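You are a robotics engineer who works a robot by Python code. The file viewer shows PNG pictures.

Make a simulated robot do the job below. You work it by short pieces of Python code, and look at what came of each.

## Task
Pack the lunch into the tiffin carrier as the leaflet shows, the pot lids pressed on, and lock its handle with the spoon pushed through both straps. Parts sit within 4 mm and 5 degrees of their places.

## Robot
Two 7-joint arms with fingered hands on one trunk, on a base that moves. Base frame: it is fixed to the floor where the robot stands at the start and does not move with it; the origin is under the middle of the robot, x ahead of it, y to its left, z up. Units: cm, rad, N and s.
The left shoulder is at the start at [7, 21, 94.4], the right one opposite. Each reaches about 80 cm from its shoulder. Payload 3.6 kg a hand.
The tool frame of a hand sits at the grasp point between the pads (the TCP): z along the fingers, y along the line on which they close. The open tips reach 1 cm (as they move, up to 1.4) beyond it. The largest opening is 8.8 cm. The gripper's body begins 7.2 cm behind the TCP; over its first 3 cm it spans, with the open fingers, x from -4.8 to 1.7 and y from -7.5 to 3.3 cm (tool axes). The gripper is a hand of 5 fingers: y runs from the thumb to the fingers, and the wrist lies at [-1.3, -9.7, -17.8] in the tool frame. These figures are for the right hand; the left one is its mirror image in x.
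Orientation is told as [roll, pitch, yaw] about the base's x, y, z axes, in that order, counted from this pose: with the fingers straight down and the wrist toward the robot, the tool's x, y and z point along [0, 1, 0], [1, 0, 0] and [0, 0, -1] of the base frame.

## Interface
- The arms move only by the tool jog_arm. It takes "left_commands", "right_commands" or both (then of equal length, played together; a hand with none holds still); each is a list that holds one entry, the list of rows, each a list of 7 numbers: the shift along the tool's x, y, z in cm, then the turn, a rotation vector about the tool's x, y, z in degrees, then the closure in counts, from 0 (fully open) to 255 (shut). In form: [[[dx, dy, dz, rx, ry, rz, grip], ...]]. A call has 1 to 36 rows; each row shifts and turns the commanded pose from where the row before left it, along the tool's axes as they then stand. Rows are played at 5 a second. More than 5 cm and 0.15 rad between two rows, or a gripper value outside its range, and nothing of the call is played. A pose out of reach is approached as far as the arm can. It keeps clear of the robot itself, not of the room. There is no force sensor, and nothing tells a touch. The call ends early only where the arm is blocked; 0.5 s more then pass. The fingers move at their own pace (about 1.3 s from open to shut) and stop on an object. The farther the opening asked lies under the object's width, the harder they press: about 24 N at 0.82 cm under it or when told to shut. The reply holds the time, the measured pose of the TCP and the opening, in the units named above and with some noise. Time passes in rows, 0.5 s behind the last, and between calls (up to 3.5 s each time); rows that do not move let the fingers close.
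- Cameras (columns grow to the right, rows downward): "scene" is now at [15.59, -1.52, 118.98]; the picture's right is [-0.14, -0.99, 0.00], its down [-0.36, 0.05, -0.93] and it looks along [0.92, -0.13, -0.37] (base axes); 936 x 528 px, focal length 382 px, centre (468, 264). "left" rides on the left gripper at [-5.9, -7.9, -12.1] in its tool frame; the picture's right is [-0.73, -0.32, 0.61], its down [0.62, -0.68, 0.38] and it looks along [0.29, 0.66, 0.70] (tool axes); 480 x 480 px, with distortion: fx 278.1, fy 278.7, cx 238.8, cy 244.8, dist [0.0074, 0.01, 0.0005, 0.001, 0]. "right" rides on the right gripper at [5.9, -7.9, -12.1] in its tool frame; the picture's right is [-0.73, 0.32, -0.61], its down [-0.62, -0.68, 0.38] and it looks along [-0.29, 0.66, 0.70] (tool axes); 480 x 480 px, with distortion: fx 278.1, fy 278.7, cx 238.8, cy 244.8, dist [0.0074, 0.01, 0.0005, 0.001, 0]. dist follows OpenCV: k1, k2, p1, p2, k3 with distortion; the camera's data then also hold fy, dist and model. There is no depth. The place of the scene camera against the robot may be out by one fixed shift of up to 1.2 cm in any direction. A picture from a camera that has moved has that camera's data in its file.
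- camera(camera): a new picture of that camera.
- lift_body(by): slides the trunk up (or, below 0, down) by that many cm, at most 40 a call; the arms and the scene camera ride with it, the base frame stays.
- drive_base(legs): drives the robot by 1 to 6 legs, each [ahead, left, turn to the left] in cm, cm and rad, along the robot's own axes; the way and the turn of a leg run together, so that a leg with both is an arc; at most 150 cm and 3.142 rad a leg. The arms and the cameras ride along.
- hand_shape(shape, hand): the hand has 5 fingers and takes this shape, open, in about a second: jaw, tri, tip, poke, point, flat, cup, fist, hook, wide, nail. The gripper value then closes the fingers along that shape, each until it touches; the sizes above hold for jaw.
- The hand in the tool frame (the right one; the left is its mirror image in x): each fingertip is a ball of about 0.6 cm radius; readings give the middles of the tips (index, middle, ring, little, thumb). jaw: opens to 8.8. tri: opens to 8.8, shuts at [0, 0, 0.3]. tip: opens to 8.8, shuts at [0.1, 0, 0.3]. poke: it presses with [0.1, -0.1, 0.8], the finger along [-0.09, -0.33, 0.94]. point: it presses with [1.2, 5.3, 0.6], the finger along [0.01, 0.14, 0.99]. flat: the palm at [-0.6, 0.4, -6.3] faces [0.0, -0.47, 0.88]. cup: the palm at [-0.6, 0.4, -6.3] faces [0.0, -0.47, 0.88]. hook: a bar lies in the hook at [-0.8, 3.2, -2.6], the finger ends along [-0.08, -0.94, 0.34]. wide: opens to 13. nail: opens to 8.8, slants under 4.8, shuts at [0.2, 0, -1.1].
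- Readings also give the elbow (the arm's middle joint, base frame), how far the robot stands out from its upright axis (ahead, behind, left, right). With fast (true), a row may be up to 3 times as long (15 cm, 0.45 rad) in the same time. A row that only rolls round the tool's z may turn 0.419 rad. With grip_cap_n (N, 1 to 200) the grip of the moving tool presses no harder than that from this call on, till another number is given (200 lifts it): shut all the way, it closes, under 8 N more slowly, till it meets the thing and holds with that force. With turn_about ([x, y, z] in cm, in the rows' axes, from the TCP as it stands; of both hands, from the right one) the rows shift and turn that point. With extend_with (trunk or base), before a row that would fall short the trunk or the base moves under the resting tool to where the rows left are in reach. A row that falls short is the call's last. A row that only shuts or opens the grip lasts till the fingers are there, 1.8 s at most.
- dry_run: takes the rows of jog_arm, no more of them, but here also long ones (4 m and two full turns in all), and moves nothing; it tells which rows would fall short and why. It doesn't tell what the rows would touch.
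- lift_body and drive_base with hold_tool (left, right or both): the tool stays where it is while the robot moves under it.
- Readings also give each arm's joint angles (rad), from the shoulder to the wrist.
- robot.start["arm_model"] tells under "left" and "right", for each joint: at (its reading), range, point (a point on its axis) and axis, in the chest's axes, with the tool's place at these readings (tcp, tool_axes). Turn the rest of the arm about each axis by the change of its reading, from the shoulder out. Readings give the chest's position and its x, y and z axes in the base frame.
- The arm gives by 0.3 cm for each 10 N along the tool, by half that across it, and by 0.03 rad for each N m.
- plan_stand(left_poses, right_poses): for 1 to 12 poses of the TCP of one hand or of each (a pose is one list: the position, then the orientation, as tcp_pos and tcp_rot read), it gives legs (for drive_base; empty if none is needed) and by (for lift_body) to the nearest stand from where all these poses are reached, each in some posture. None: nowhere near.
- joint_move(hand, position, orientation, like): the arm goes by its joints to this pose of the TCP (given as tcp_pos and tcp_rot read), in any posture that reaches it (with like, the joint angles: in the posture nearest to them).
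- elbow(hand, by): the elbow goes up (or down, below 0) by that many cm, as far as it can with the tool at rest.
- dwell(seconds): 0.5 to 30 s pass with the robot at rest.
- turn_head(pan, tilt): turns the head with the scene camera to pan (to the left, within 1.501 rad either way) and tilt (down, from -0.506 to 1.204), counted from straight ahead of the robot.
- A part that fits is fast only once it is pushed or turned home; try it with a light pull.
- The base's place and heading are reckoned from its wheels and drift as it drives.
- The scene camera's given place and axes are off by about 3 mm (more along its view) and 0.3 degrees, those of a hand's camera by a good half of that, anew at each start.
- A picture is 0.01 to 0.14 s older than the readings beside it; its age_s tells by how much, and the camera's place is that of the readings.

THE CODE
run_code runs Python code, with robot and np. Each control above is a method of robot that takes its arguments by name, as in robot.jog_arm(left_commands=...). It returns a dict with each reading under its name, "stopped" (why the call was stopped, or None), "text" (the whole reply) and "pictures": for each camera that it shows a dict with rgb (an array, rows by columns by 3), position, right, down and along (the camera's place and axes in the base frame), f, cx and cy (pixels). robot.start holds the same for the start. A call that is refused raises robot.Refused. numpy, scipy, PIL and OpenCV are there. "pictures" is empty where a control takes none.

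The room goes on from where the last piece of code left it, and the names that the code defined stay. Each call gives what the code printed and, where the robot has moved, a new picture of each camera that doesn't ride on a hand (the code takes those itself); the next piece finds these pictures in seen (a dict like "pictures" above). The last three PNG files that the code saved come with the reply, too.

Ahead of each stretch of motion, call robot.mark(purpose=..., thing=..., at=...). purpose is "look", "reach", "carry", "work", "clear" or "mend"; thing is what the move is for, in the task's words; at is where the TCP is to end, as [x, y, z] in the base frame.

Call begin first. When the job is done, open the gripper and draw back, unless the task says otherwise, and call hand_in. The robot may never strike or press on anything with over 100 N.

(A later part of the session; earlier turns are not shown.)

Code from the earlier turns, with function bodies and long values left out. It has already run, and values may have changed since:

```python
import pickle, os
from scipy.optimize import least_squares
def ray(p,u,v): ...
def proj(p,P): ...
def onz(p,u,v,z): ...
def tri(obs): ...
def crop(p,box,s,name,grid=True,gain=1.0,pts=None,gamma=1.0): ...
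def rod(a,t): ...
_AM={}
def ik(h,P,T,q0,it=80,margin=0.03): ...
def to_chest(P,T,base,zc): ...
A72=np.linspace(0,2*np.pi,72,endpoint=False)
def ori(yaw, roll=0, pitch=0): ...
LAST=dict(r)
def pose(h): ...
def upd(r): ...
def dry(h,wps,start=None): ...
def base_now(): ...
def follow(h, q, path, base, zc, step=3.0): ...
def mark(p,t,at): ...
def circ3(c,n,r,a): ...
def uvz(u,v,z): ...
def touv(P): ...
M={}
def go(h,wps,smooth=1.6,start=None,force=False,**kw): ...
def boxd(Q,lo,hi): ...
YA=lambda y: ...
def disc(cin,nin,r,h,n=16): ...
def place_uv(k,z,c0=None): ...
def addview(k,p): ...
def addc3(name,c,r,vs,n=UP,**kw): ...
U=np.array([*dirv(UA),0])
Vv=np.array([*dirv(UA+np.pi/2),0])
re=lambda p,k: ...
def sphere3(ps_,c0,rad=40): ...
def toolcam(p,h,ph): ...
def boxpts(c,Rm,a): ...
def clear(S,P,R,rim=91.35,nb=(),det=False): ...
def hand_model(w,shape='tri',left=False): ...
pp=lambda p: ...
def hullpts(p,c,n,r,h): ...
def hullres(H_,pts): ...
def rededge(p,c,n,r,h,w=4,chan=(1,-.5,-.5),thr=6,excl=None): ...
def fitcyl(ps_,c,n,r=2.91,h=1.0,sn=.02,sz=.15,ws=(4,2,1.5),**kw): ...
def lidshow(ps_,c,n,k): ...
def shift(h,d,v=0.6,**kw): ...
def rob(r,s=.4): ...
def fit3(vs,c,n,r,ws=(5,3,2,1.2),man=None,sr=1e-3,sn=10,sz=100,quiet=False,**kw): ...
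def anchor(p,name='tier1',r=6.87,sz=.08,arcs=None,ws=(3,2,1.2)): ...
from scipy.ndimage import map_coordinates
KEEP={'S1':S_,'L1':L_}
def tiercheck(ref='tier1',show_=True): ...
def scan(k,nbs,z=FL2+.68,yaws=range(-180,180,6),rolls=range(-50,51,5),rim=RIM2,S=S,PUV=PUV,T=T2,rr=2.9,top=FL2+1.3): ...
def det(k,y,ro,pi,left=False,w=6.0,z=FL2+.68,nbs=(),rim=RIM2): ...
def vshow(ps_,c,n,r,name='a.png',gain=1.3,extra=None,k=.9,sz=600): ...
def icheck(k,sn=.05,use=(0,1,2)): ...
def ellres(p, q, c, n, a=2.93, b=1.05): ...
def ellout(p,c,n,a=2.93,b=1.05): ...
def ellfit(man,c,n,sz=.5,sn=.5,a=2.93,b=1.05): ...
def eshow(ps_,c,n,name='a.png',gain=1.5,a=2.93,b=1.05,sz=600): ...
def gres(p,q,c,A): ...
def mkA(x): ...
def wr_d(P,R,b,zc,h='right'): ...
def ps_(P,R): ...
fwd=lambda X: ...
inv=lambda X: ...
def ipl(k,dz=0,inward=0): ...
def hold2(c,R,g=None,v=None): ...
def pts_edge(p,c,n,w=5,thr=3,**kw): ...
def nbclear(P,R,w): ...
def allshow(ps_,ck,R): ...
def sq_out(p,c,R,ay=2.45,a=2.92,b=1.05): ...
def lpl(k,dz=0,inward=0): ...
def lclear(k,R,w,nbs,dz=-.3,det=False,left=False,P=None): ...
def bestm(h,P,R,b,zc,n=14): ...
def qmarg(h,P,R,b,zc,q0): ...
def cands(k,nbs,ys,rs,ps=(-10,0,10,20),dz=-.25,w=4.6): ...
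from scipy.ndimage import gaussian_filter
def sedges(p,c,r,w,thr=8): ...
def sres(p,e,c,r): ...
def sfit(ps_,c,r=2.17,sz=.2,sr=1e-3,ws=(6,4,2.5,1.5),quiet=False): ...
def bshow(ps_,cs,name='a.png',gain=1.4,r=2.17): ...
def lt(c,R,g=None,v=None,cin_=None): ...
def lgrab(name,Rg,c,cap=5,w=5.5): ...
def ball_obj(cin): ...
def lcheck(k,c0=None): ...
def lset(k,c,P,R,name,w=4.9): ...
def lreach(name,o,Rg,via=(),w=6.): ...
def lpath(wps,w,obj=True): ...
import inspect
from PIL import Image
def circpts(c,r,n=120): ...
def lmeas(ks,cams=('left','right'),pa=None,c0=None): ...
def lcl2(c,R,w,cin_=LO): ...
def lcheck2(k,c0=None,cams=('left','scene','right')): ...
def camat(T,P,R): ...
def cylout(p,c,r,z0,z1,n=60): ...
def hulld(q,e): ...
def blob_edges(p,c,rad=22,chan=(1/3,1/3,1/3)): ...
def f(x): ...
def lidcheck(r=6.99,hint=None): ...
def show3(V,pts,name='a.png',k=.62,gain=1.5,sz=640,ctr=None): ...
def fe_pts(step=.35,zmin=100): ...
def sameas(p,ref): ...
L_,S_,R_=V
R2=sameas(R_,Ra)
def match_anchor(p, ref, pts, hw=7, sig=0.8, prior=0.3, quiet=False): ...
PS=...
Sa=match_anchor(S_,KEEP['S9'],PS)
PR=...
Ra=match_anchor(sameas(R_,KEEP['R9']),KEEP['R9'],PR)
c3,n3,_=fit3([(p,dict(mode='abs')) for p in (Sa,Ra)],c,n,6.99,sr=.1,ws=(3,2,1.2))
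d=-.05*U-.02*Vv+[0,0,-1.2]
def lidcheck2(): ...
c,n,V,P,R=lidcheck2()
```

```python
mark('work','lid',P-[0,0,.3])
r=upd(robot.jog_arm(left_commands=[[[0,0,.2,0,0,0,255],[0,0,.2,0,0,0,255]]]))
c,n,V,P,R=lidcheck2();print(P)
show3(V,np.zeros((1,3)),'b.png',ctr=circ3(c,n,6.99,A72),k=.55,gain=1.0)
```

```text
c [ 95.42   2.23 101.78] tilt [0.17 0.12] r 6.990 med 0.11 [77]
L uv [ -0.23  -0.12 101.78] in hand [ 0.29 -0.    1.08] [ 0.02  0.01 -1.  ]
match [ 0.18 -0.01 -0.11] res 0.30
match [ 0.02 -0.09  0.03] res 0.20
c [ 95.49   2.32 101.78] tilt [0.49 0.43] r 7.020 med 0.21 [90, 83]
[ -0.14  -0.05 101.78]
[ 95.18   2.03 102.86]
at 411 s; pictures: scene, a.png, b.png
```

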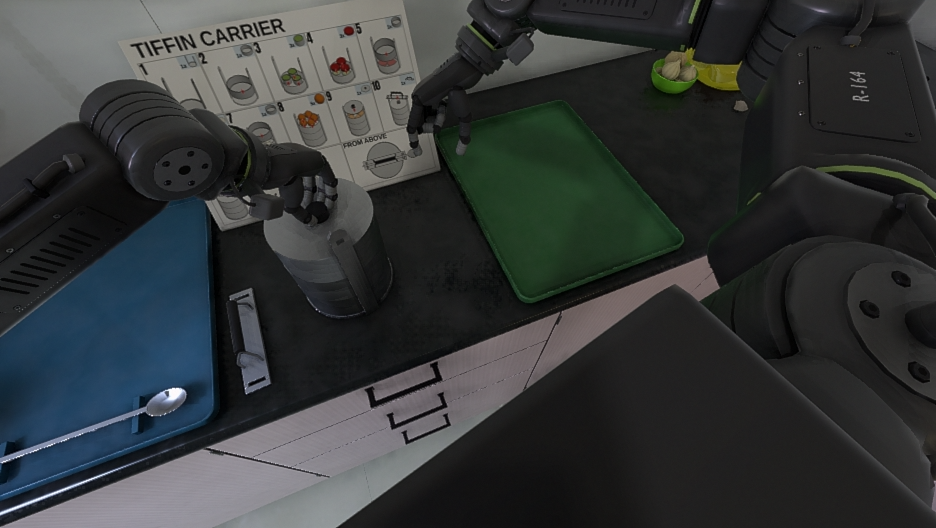

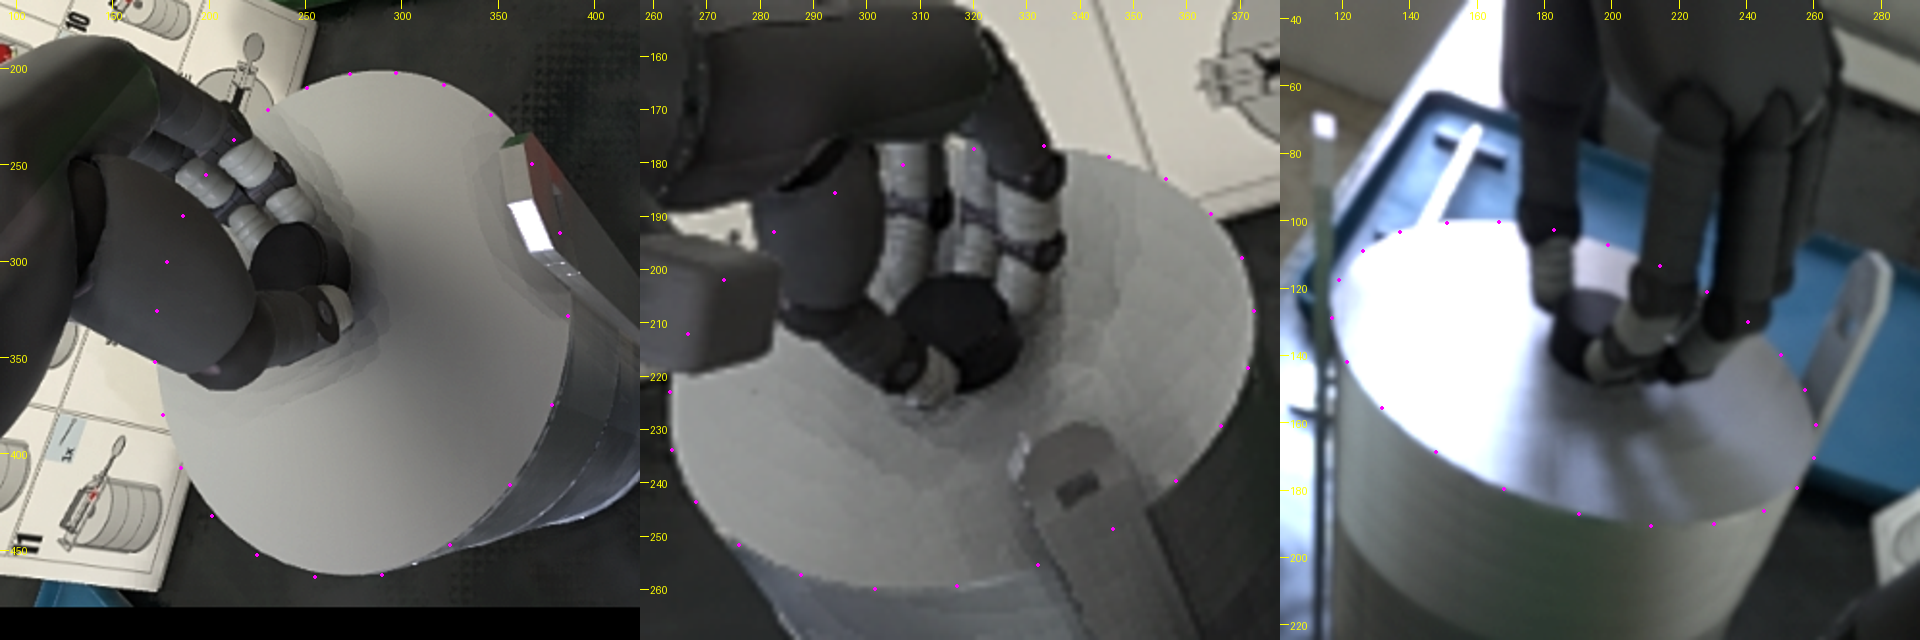

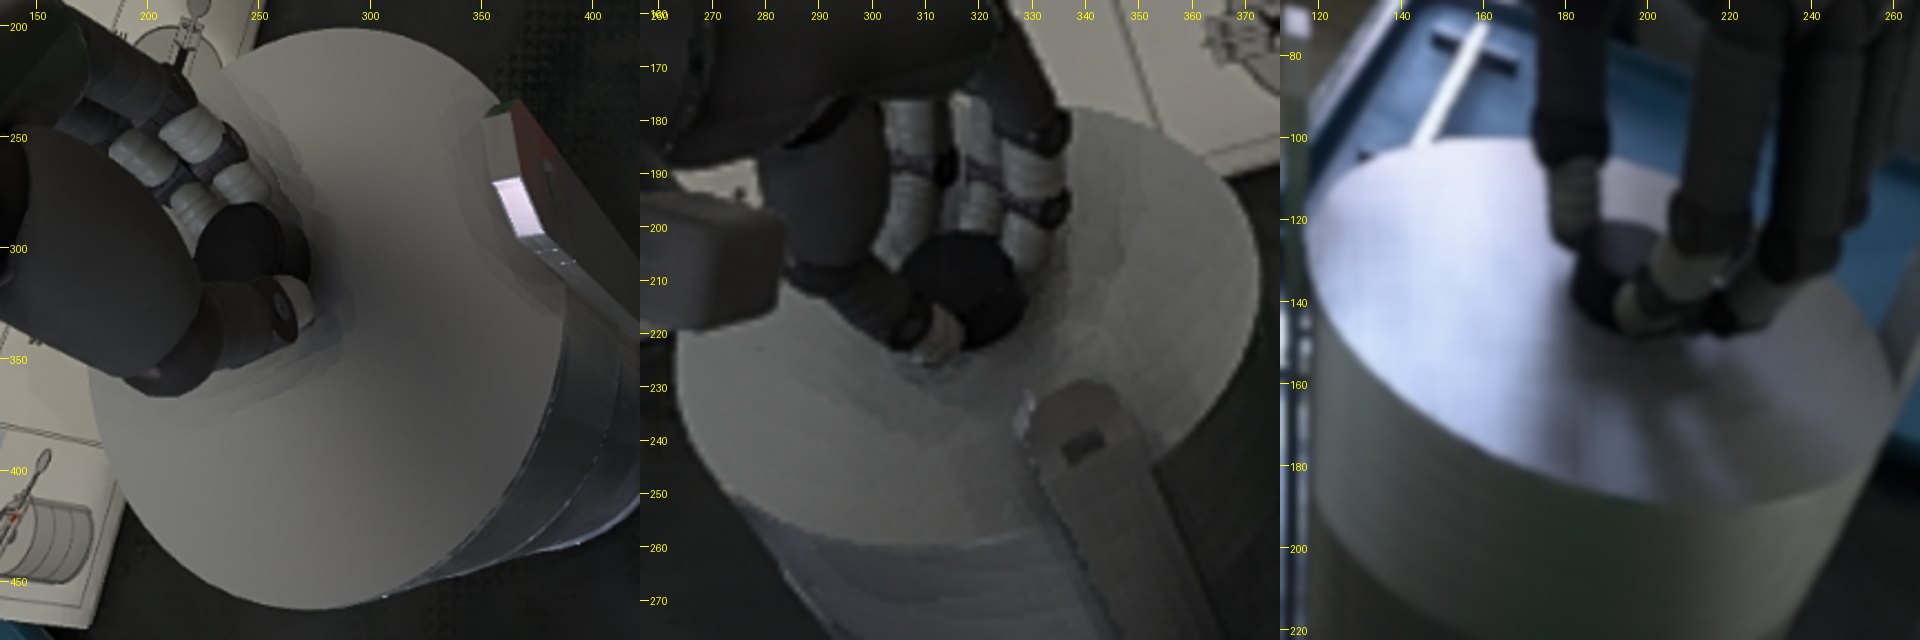

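```python
M['lidon']=c.copy()
Hc=np.array([91.8,19.2,87])
ims=[]
for k in ('S9','L9','L10','L11','L1','L3','L6','S1'):
    p=KEEP[k];q=proj(p,[Hc+[a,b_,c_] for a in(-9,9) for b_ in(-2,2) for c_ in(-1.5,3.5)]);q=np.clip(q,0,[p['rgb'].shape[1],p['rgb'].shape[0]])
    u0,v0=((q.max(0)+q.min(0))/2).astype(int);hw=int(max(20,max(np.ptp(q,axis=0))*.55))
    crop(p,(u0-hw,v0-hw,u0+hw,v0+hw),900/(2*hw)+1e-6,'t.png',gain=1.7);ims.append(np.array(Image.open('t.png'))[:900,:900])
os.remove('t.png')
Image.fromarray(np.hstack(ims[1:3])).save('a.png');Image.fromarray(np.hstack(ims[3:5])).save('b.png');Image.fromarray(np.hstack(ims[5:7])).save('c.png')
```

```text
at 411 s; pictures: a.png, b.png, c.png
```

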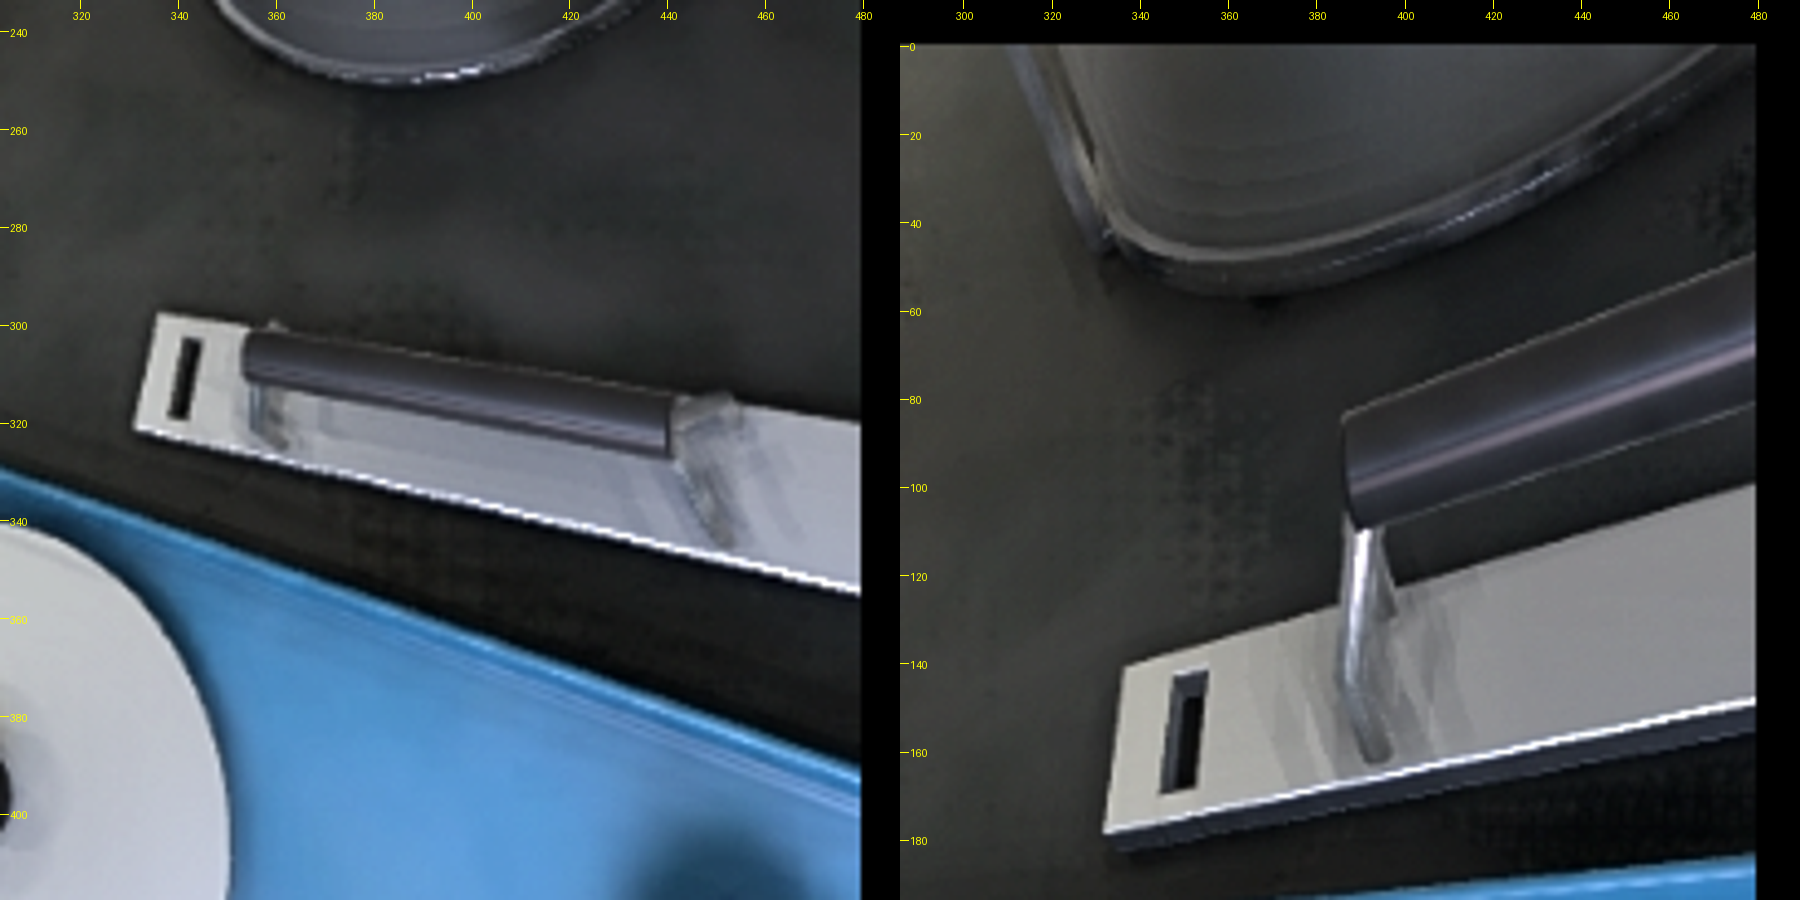

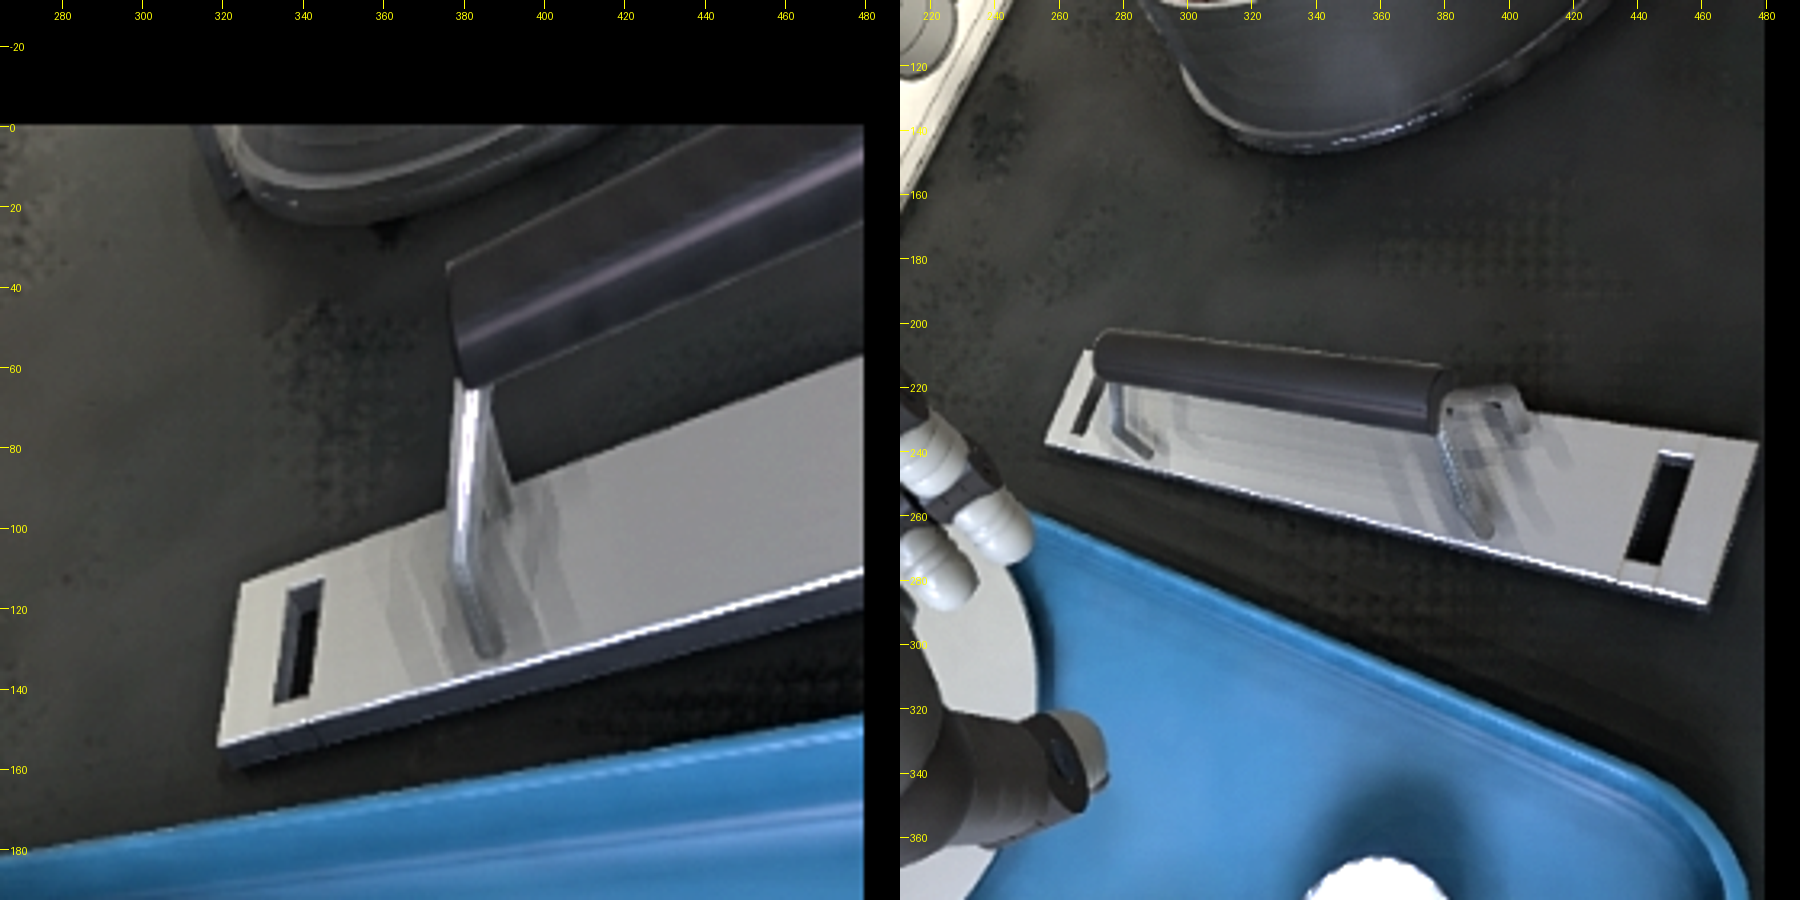

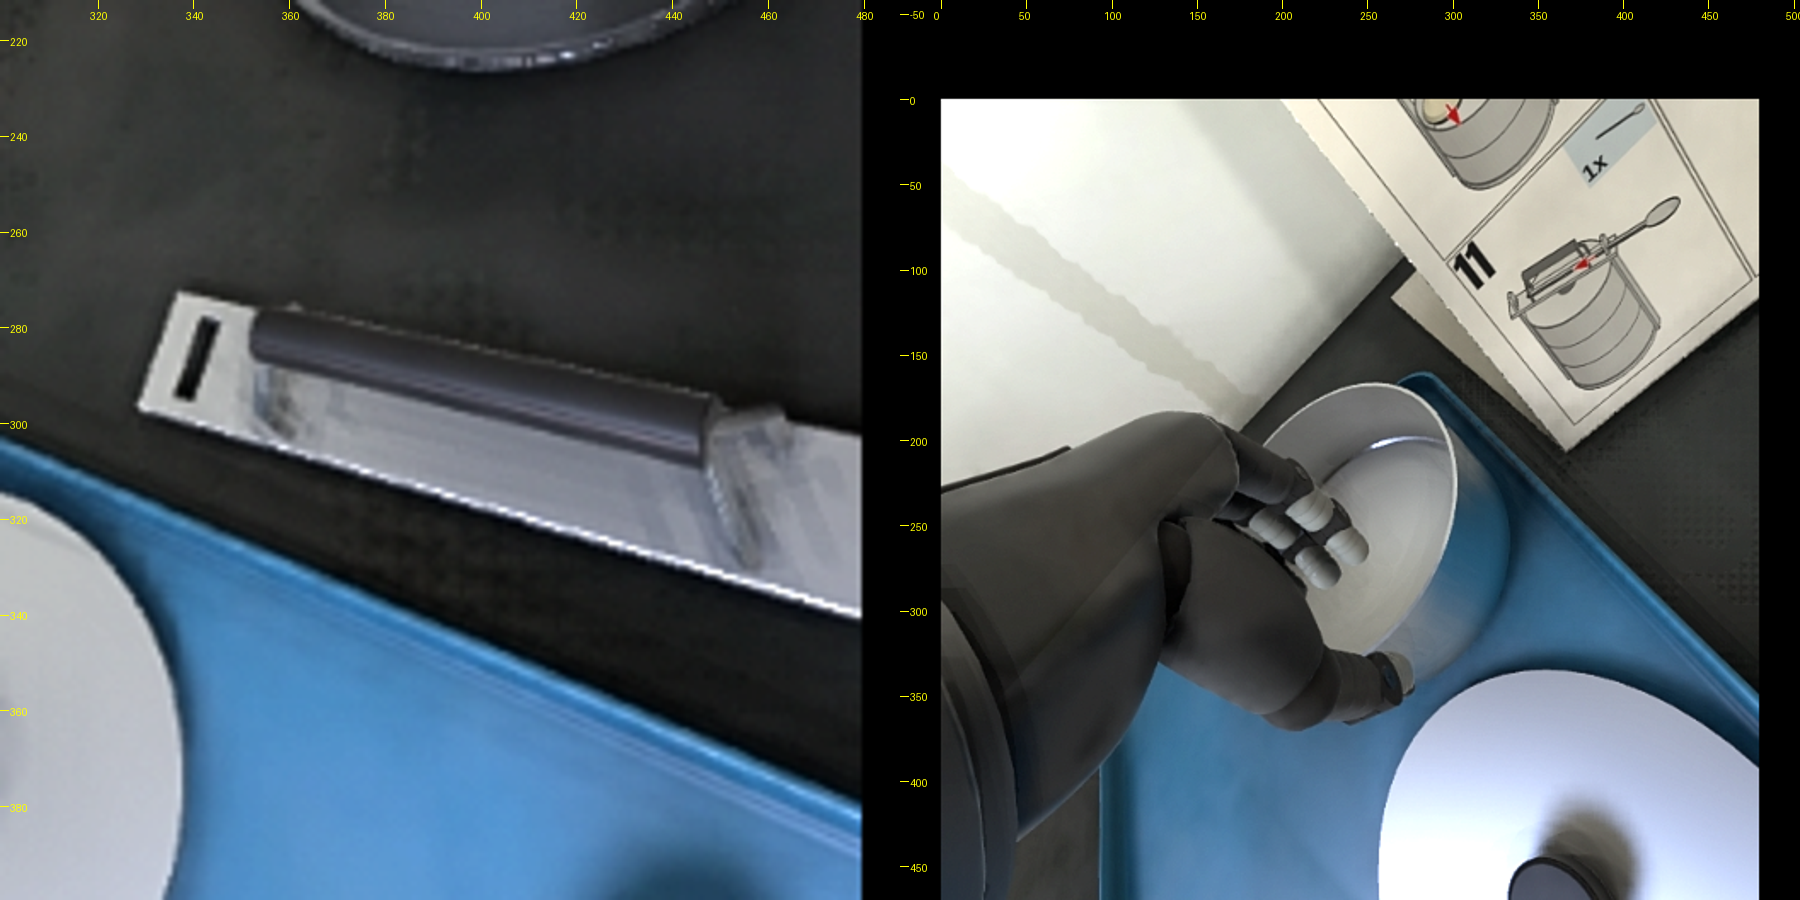

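```python
def cv_(pts,u0,x0,v0,y0,s):return [(u0+(x-x0)/s,v0+(y-y0)/s) for x,y in pts]
# handle frame: origin plate top centre, x toward far end, y left, z up
def hpts(sh):
    L,W,a,sw,sl=sh[:5]
    return dict(FR=(L/2,-W/2,0),FL=(L/2,W/2,0),NR=(-L/2,-W/2,0),NL=(-L/2,W/2,0),
      f1=(a+sw/2,-sl/2,0),f2=(a-sw/2,-sl/2,0),f3=(a-sw/2,sl/2,0),f4=(a+sw/2,sl/2,0),
      n1=(-a+sw/2,-sl/2,0),n2=(-a-sw/2,-sl/2,0),n3=(-a-sw/2,sl/2,0),n4=(-a+sw/2,sl/2,0))
OB={'S9':dict(zip(['FL','FR','NR','NL','n1','n2','n3','n4'],cv_([(833,241),(967,192),(1080,762),(928,830),(1048,724),(1051,746),(949,787),(946,765)],89.5,0,254.5,0,6))),
'L9':dict(zip(['FR','FL','f1','f2','f3','f4'],cv_([(157,312),(133,428),(183,337),(201,339),(189,420),(169,417)],320,80,240,32,4.894))),
'L10':dict(zip(['FR','FL','f1','f2','f3','f4'],cv_([(1125,666),(1103,831),(1175,674),(1209,669),(1197,792),(1161,797)],300,964,0,46,4.411))),
'L11':dict(zip(['FR','FL','f1','f2','f3','f4'],cv_([(241,582),(218,746),(288,589),(325,579),(309,698),(273,706)],280,62,0,126,4.02))),
'L1':dict(zip(['FR','FL','NR','NL','n1','n2','n3','n4'],cv_([(1085,351),(1044,441),(1759,442),(1708,605),(1660,451),(1695,455),(1660,567),(1625,561)],220,931,120,66,3.212)))}
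ks=list(OB)
def unpack(x):
    T=np.array([x[0],x[1],x[2]]);Rh=rod([0,0,1],x[3]);sh=x[4:9];cams={}
    for i,k in enumerate(ks):
        q=dict(KEEP[k]);d=x[9+4*i:13+4*i];Q=rod([0,0,1],d[3]);q['position']=T+Q@(q['position']+d[:3]-T)
        for a in('right','down','along'):q[a]=Q@q[a]
        cams[k]=q
    return T,Rh,sh,cams
def f(x):
    T,Rh,sh,cams=unpack(x);H=hpts(sh);e=[]
    for i,k in enumerate(ks):
        e.append((proj(cams[k],[T+Rh@H[j] for j in OB[k]])-np.array(list(OB[k].values()))).ravel()/.4)
        e.append(x[9+4*i:13+4*i]/(np.array([.5,.5,.12,.02]) if k=='L1' else np.array([.12,.12,.12,.003])))
    return np.concatenate(e+[[(x[2]-85.8)/.15]])
s=least_squares(f,np.r_[91.8,19.2,85.8,0,17.2,3.55,7.45,.6,2.5,np.zeros(4*len(ks))],loss='soft_l1');T,Rh,sh,HC=unpack(s.x)
print(T,np.degrees(s.x[3]),sh,s.x[9:].reshape(-1,4),np.median(abs(s.fun)))
# bar: silhouette points
BO={'L9':cv_([(260,331),(660,396),(260,379),(660,457)],320,80,240,32,4.894),'L10':cv_([(1360,409),(1740,259),(1400,520),(1740,409)],300,964,0,46,4.411),
'L11':cv_([(470,253),(700,140),(510,378),(850,226)],280,62,0,126,4.02),'L1':cv_([(1115,329),(1440,366),(1115,383),(1430,433)],220,931,120,66,3.212),'S9':cv_([(818,290),(860,570),(880,290),(928,560)],89.5,0,254.5,0,6)}
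def fb(x):
    e=[]
    for k,pts in BO.items():
        for u,v in pts:
            o_,d=ray(HC[k],u,v);n_=np.cross(d,Rh[:,0]);n_/=np.linalg.norm(n_);e.append(abs((T+Rh@[0,x[0],x[1]]-o_)@n_)-x[2])
    return np.array(e)
sb=least_squares(fb,[0,3.5,.75]);print(sb.x,np.round(sb.fun,2))
```

```text
[91.89 19.09 85.9 ] 0.38870695667813904 [17.08  3.4   7.39  0.56  2.39] [[-0.04  0.01 -0.    0.  ]
 [-0.03  0.05 -0.   -0.  ]
 [ 0.01 -0.04 -0.    0.  ]
 [ 0.07 -0.01  0.02 -0.  ]
 [ 0.03 -0.06 -0.08 -0.  ]] 0.38750495487933895
[-0.01  3.87  0.65] [-0.05 -0.09 -0.12 -0.02  0.03  0.05  0.03  0.03  0.03 -0.    0.04 -0.    0.02  0.01  0.05  0.   -0.02  0.01 -0.01  0.01]
at 411 s; pictures: none, as the robot has not moved
```

```python
HT,HR,HS=T.copy(),Rh.copy(),sh.copy()
ims=[]
for k in ('S1','S5','S9','L5','L1','L3','R9','S3'):
    p=KEEP[k];q=proj(p,[[86+a,41+b_,87+c_] for a in(-4,4) for b_ in(-14,15) for c_ in(-1.5,1)]);q=np.clip(q,0,[p['rgb'].shape[1],p['rgb'].shape[0]])
    u0,v0=((q.max(0)+q.min(0))/2).astype(int);hw=int(max(20,max(np.ptp(q,axis=0))*.55))
    crop(p,(u0-hw,v0-hw,u0+hw,v0+hw),950/(2*hw)+1e-6,'t.png',gain=1.2);ims.append(np.array(Image.open('t.png'))[:950,:950])
os.remove('t.png')
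Image.fromarray(np.hstack(ims[0:2])).save('a.png');Image.fromarray(np.hstack(ims[2:4])).save('b.png');Image.fromarray(np.hstack(ims[4:6])).save('c.png')
print(LAST['trunk travel left (down, up)'],_AM['left']['rng'])
```

```text
[-76.0, 18.0] [[-1.15  2.97]
 [-0.4   2.57]
 [-2.57  2.57]
 [ 0.03  2.51]
 [-2.86  2.86]
 [-1.41  1.41]
 [-3.    3.  ]]
at 411 s; pictures: a.png, b.png, c.png
```

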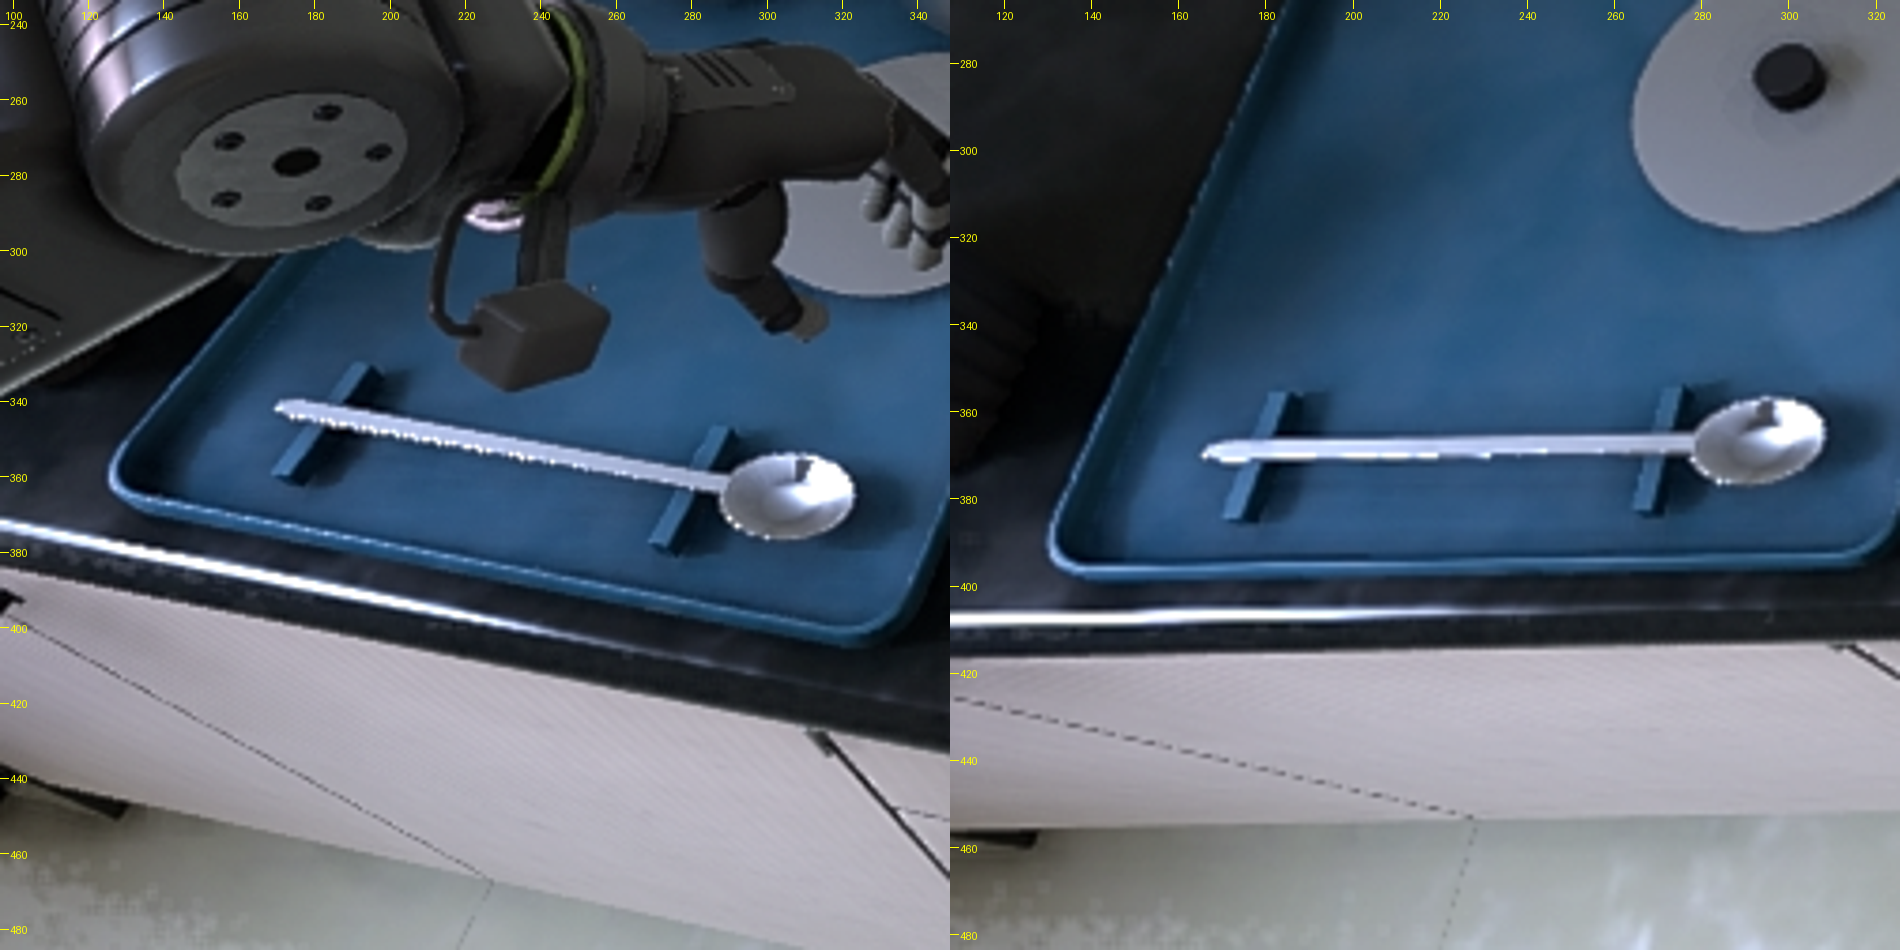

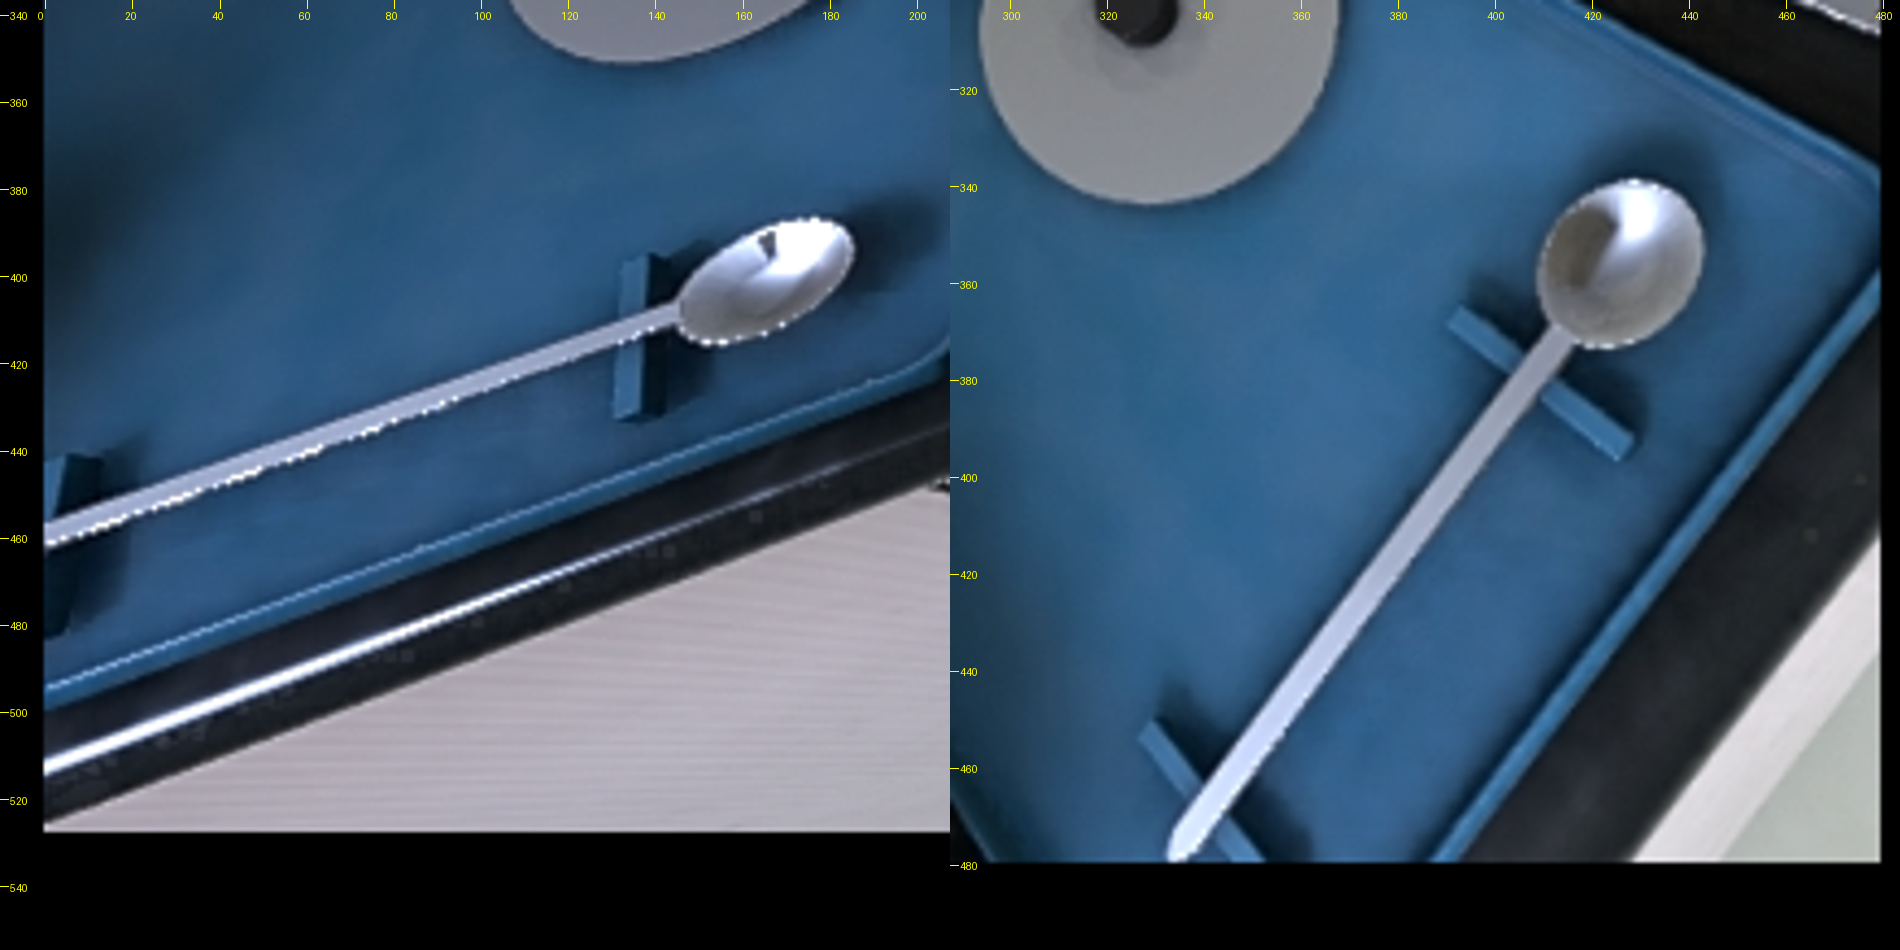

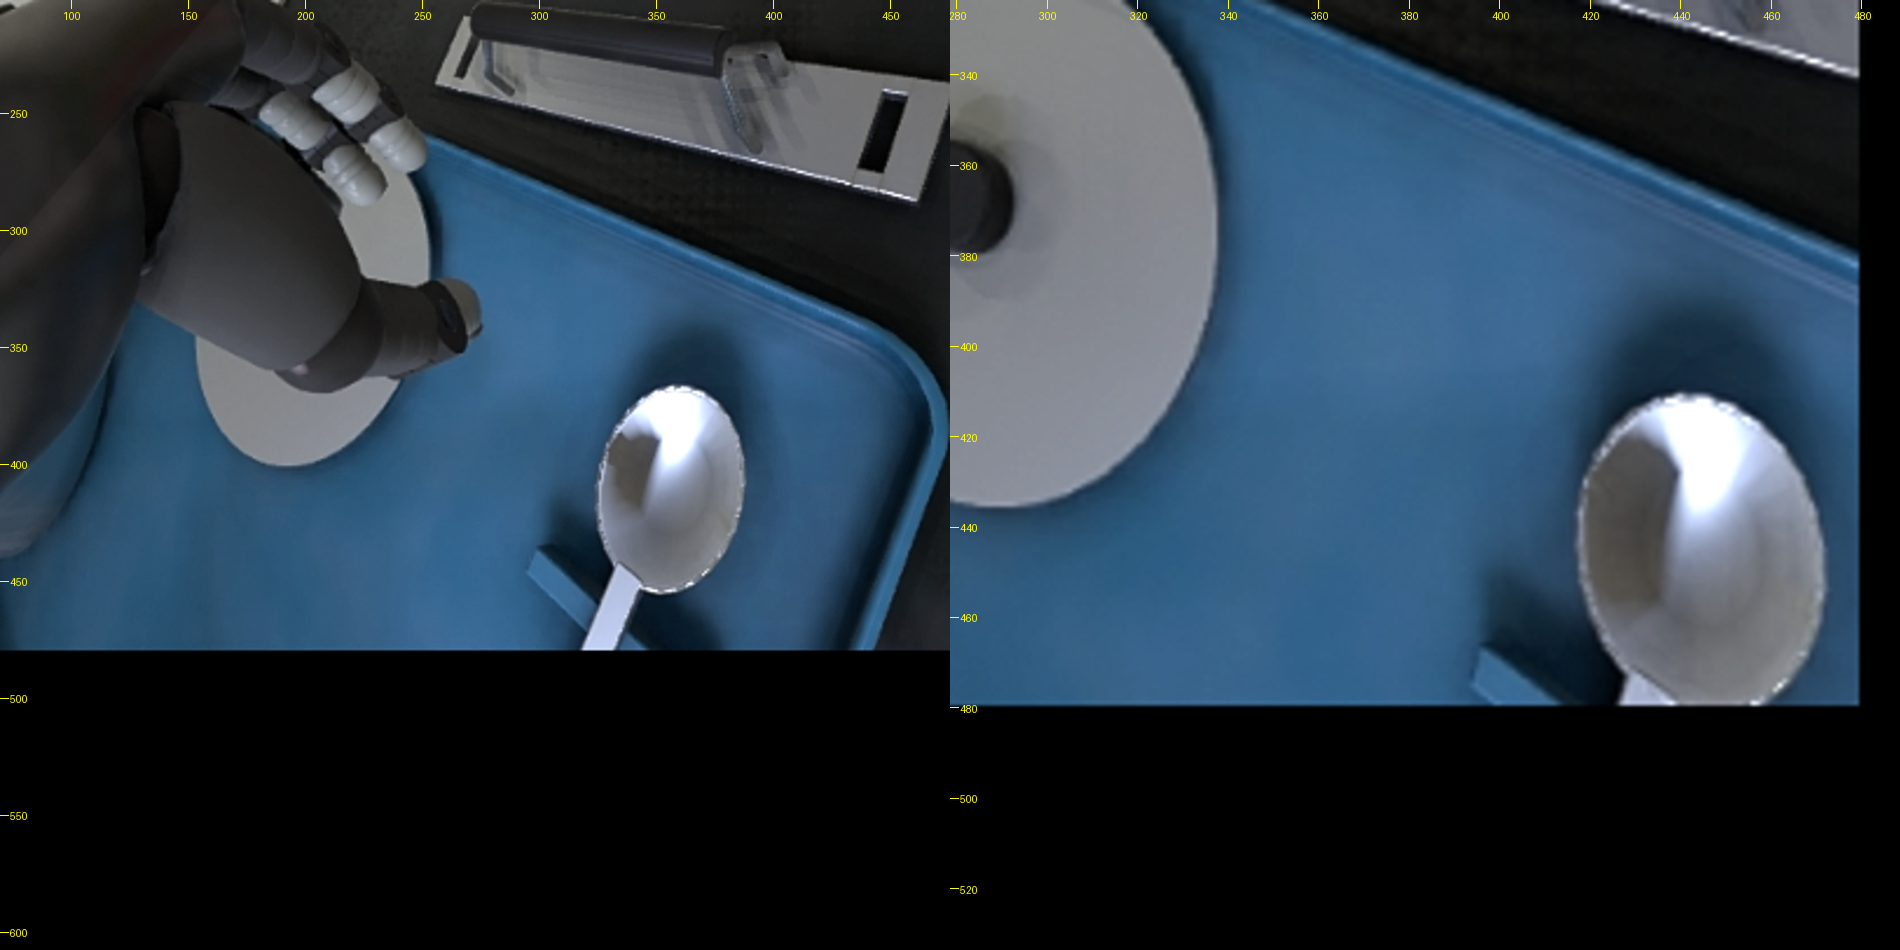

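```python
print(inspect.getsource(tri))
SP={'S1':cv_([(275,408),(720,487),(854,505)],100,13,240,24,3.771),'S5':cv_([(1202,454),(1693,443),(1826,438)],120,1004,280,63,4.36),
'S9':[None]+cv_([(679,310),(853,247)],0,45,340,15,4.36),'L5':cv_([(1171,861),(1566,333),(1668,188)],300,1010,320,90,4.85),'L1':[None]+cv_([(631,575),(703,391)],100,71,250,113,2.34)}
def tri2(obs):
    A_=np.zeros((3,3));b_=np.zeros(3);rs=[]
    for p,uv in obs:
        o_,d=ray(p,*uv);Q=np.eye(3)-np.outer(d,d);A_+=Q;b_+=Q@o_;rs.append((o_,Q))
    X=np.linalg.solve(A_,b_);return X,[round(float(np.linalg.norm(Q@(X-o_))),2) for o_,Q in rs]
SPP=[]
for i in range(3):
    X,e=tri2([(HC.get(k,KEEP[k]),v[i]) for k,v in SP.items() if v[i] is not None]);print(X,e);SPP.append(X)
for k,v in SP.items():
    X=[onz(HC.get(k,KEEP[k]),*q,87.1) if q else None for q in v];print(k,X)
L_=V[0];R9=KEEP['R9']
crop(R9,(300,320,400,420),9,'a.png',gain=1.8)
crop(KEEP['L9'],(225,175,305,235),12,'b.png',gain=1.3)
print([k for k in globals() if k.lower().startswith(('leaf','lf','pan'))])
```

```text
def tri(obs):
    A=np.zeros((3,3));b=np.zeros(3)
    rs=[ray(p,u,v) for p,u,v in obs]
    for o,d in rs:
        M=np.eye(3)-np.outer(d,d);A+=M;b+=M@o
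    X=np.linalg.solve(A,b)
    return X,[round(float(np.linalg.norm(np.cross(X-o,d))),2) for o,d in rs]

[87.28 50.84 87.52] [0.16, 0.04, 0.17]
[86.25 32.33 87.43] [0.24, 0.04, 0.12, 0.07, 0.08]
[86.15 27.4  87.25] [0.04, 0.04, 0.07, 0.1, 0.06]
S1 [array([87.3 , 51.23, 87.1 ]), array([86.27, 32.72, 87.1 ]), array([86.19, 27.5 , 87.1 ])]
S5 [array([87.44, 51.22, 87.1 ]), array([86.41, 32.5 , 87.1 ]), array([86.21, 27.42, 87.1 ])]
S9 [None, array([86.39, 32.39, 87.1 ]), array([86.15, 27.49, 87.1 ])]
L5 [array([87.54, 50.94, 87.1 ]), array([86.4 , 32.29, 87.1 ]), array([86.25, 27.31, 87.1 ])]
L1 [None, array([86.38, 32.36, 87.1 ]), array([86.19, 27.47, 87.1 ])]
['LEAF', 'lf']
at 411 s; pictures: a.png, b.png
```

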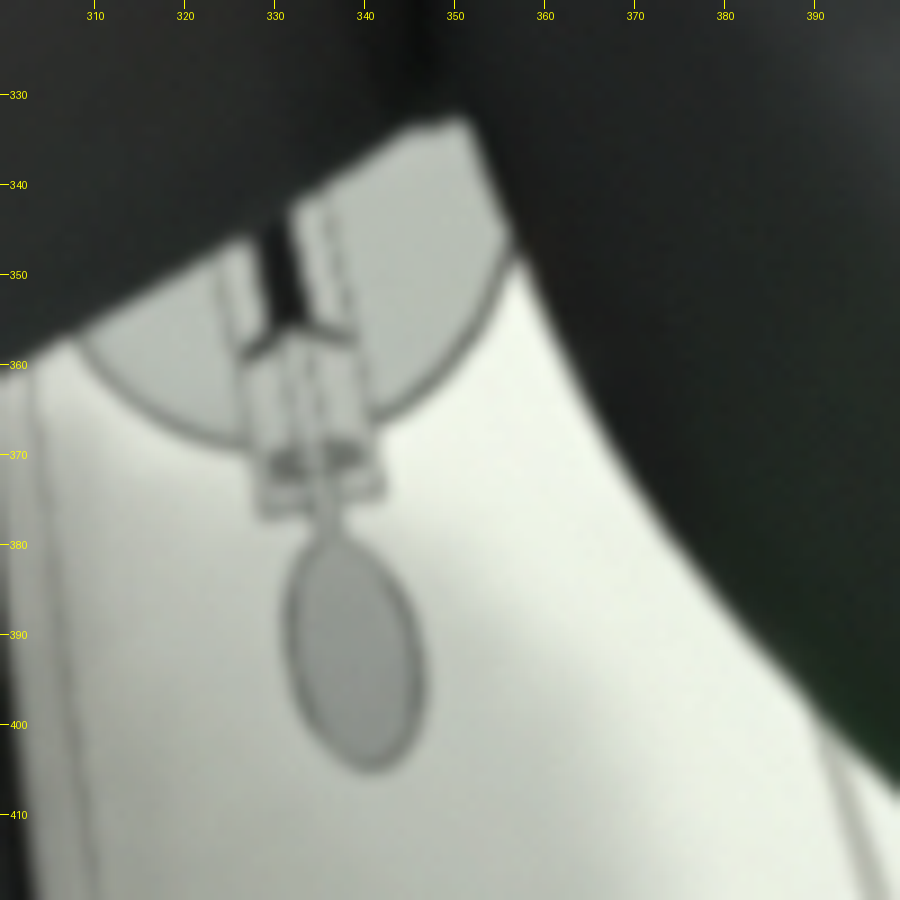

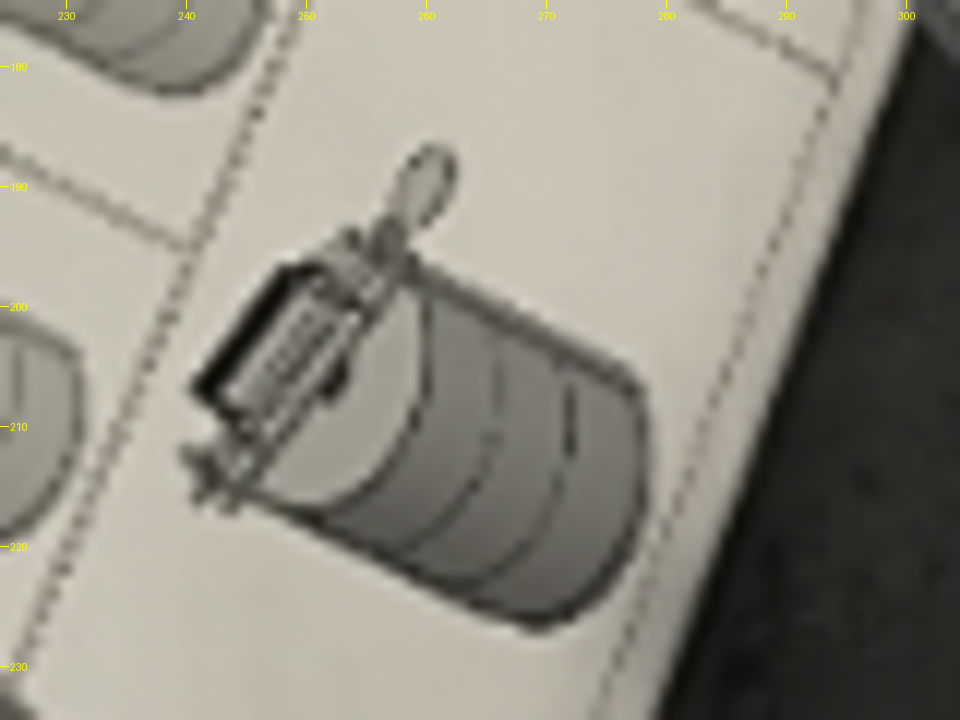

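```python
b,zc=base_now();print(b,zc);q0=np.array(LAST['left_joint angles']);P,R=pose('left')
Rh_=ori(-89.6);Rp=ori(YA(-90));Ph=HT+[0,0,3.85];Rs=ori(-3);Ps=np.array([86.35,33.6,87.55])
pathH=[(P,R),(P+[0,0,5],R),(uvz(0,10,106),ori(-70)),(Ph+[0,0,5],Rh_),(Ph,Rh_),(Ph+[0,0,10],Rh_),(uvz(0,10,111.5),Rp),(uvz(0,0,111.5),Rp),(uvz(0,0,107.4),Rp)]
pathS=[(uvz(0,0,111),Rp),(uvz(0,15,105),ori(-40)),(Ps+[0,0,5],Rs),(Ps,Rs),(Ps+[0,0,8],Rs),(uvz(-20,15,105),ori(-30)),(uvz(-26,0,104.5),Rp),(uvz(-9,0,104.5),Rp),(uvz(-16,0,104.5),Rp)]
def segm(path,b_,z_,q):
    o=[]
    for a_,c_ in zip(path[:-1],path[1:]):
        e,m,q=follow('left',q,[a_,c_],b_,z_);o.append(m if e<.1 else -e)
    return o,q
for b_,z_ in [(b,zc),(b,zc+6),(b,zc+12),((38,1,.155),zc),((38,1,.155),zc+6),((38,1,.155),zc+12),((35,2,.0),zc+6),((36,5,.155),zc+6)]:
    p_,t_=to_chest(P,R,b_,z_);q,e=ik('left',p_,t_,q0)
    o1,q=segm(pathH,b_,z_,q);o2,q=segm([pathH[-1]]+pathS,b_,z_,q);print(np.round(b_,2),round(z_),np.array(o1),np.array(o2))
print(dry('left',pathH[1:]))
```

```text
(np.float64(46.06), np.float64(1.13), 0.155) 122.57
[46.06  1.13  0.16] 123 [0.2  0.24 0.24 0.28 0.19 0.2  0.22 0.31] [ 0.29  0.34  0.3   0.35  0.27 -6.31 -5.72  0.14  0.34]
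[46.06  1.13  0.16] 129 [0.29 0.33 0.33 0.36 0.27 0.27 0.29 0.36] [ 0.34  0.39  0.38  0.48  0.36 -6.02 -5.39  0.16  0.36]
[46.06  1.13  0.16] 135 [0.39 0.43 0.41 0.44 0.36 0.36 0.37 0.43] [ 0.41  0.46  0.49  0.64  0.49 -4.27 -3.63  0.19  0.33]
[38.    1.    0.16] 123 [0.26 0.18 0.12 0.16 0.09 0.11 0.17 0.24] [ 0.22  0.3   0.55  0.64  0.54 -0.71 -0.2   0.4   0.47]
[38.    1.    0.16] 129 [0.35 0.28 0.18 0.21 0.15 0.17 0.22 0.29] [ 0.28  0.35  0.58  0.71  0.61 -0.21  0.05  0.42  0.54]
[38.    1.    0.16] 135 [0.45 0.37 0.24 0.25 0.2  0.22 0.29 0.35] [0.33 0.4  0.64 0.78 0.68 0.1  0.12 0.49 0.58]
[35.  2.  0.] 129 [0.35 0.29 0.21 0.23 0.16 0.18 0.22 0.29] [ 0.27  0.34  0.57  0.73  0.62 -0.42  0.04  0.42  0.52]
[36.    5.    0.16] 129 [0.37 0.27 0.18 0.21 0.15 0.16 0.22 0.27] [0.25 0.34 0.58 0.64 0.54 0.13 0.16 0.52 0.54]
every row is in reach
left fingertips at the last pose, as now bent (base frame): [[95.5, 1.1, 106.7], [97.0, 1.3, 106.7], [98.1, 2.3, 107.0], [99.4, 2.4, 108.0], [95.1, 4.2, 106.8]]
at 411 s; pictures: scene
```

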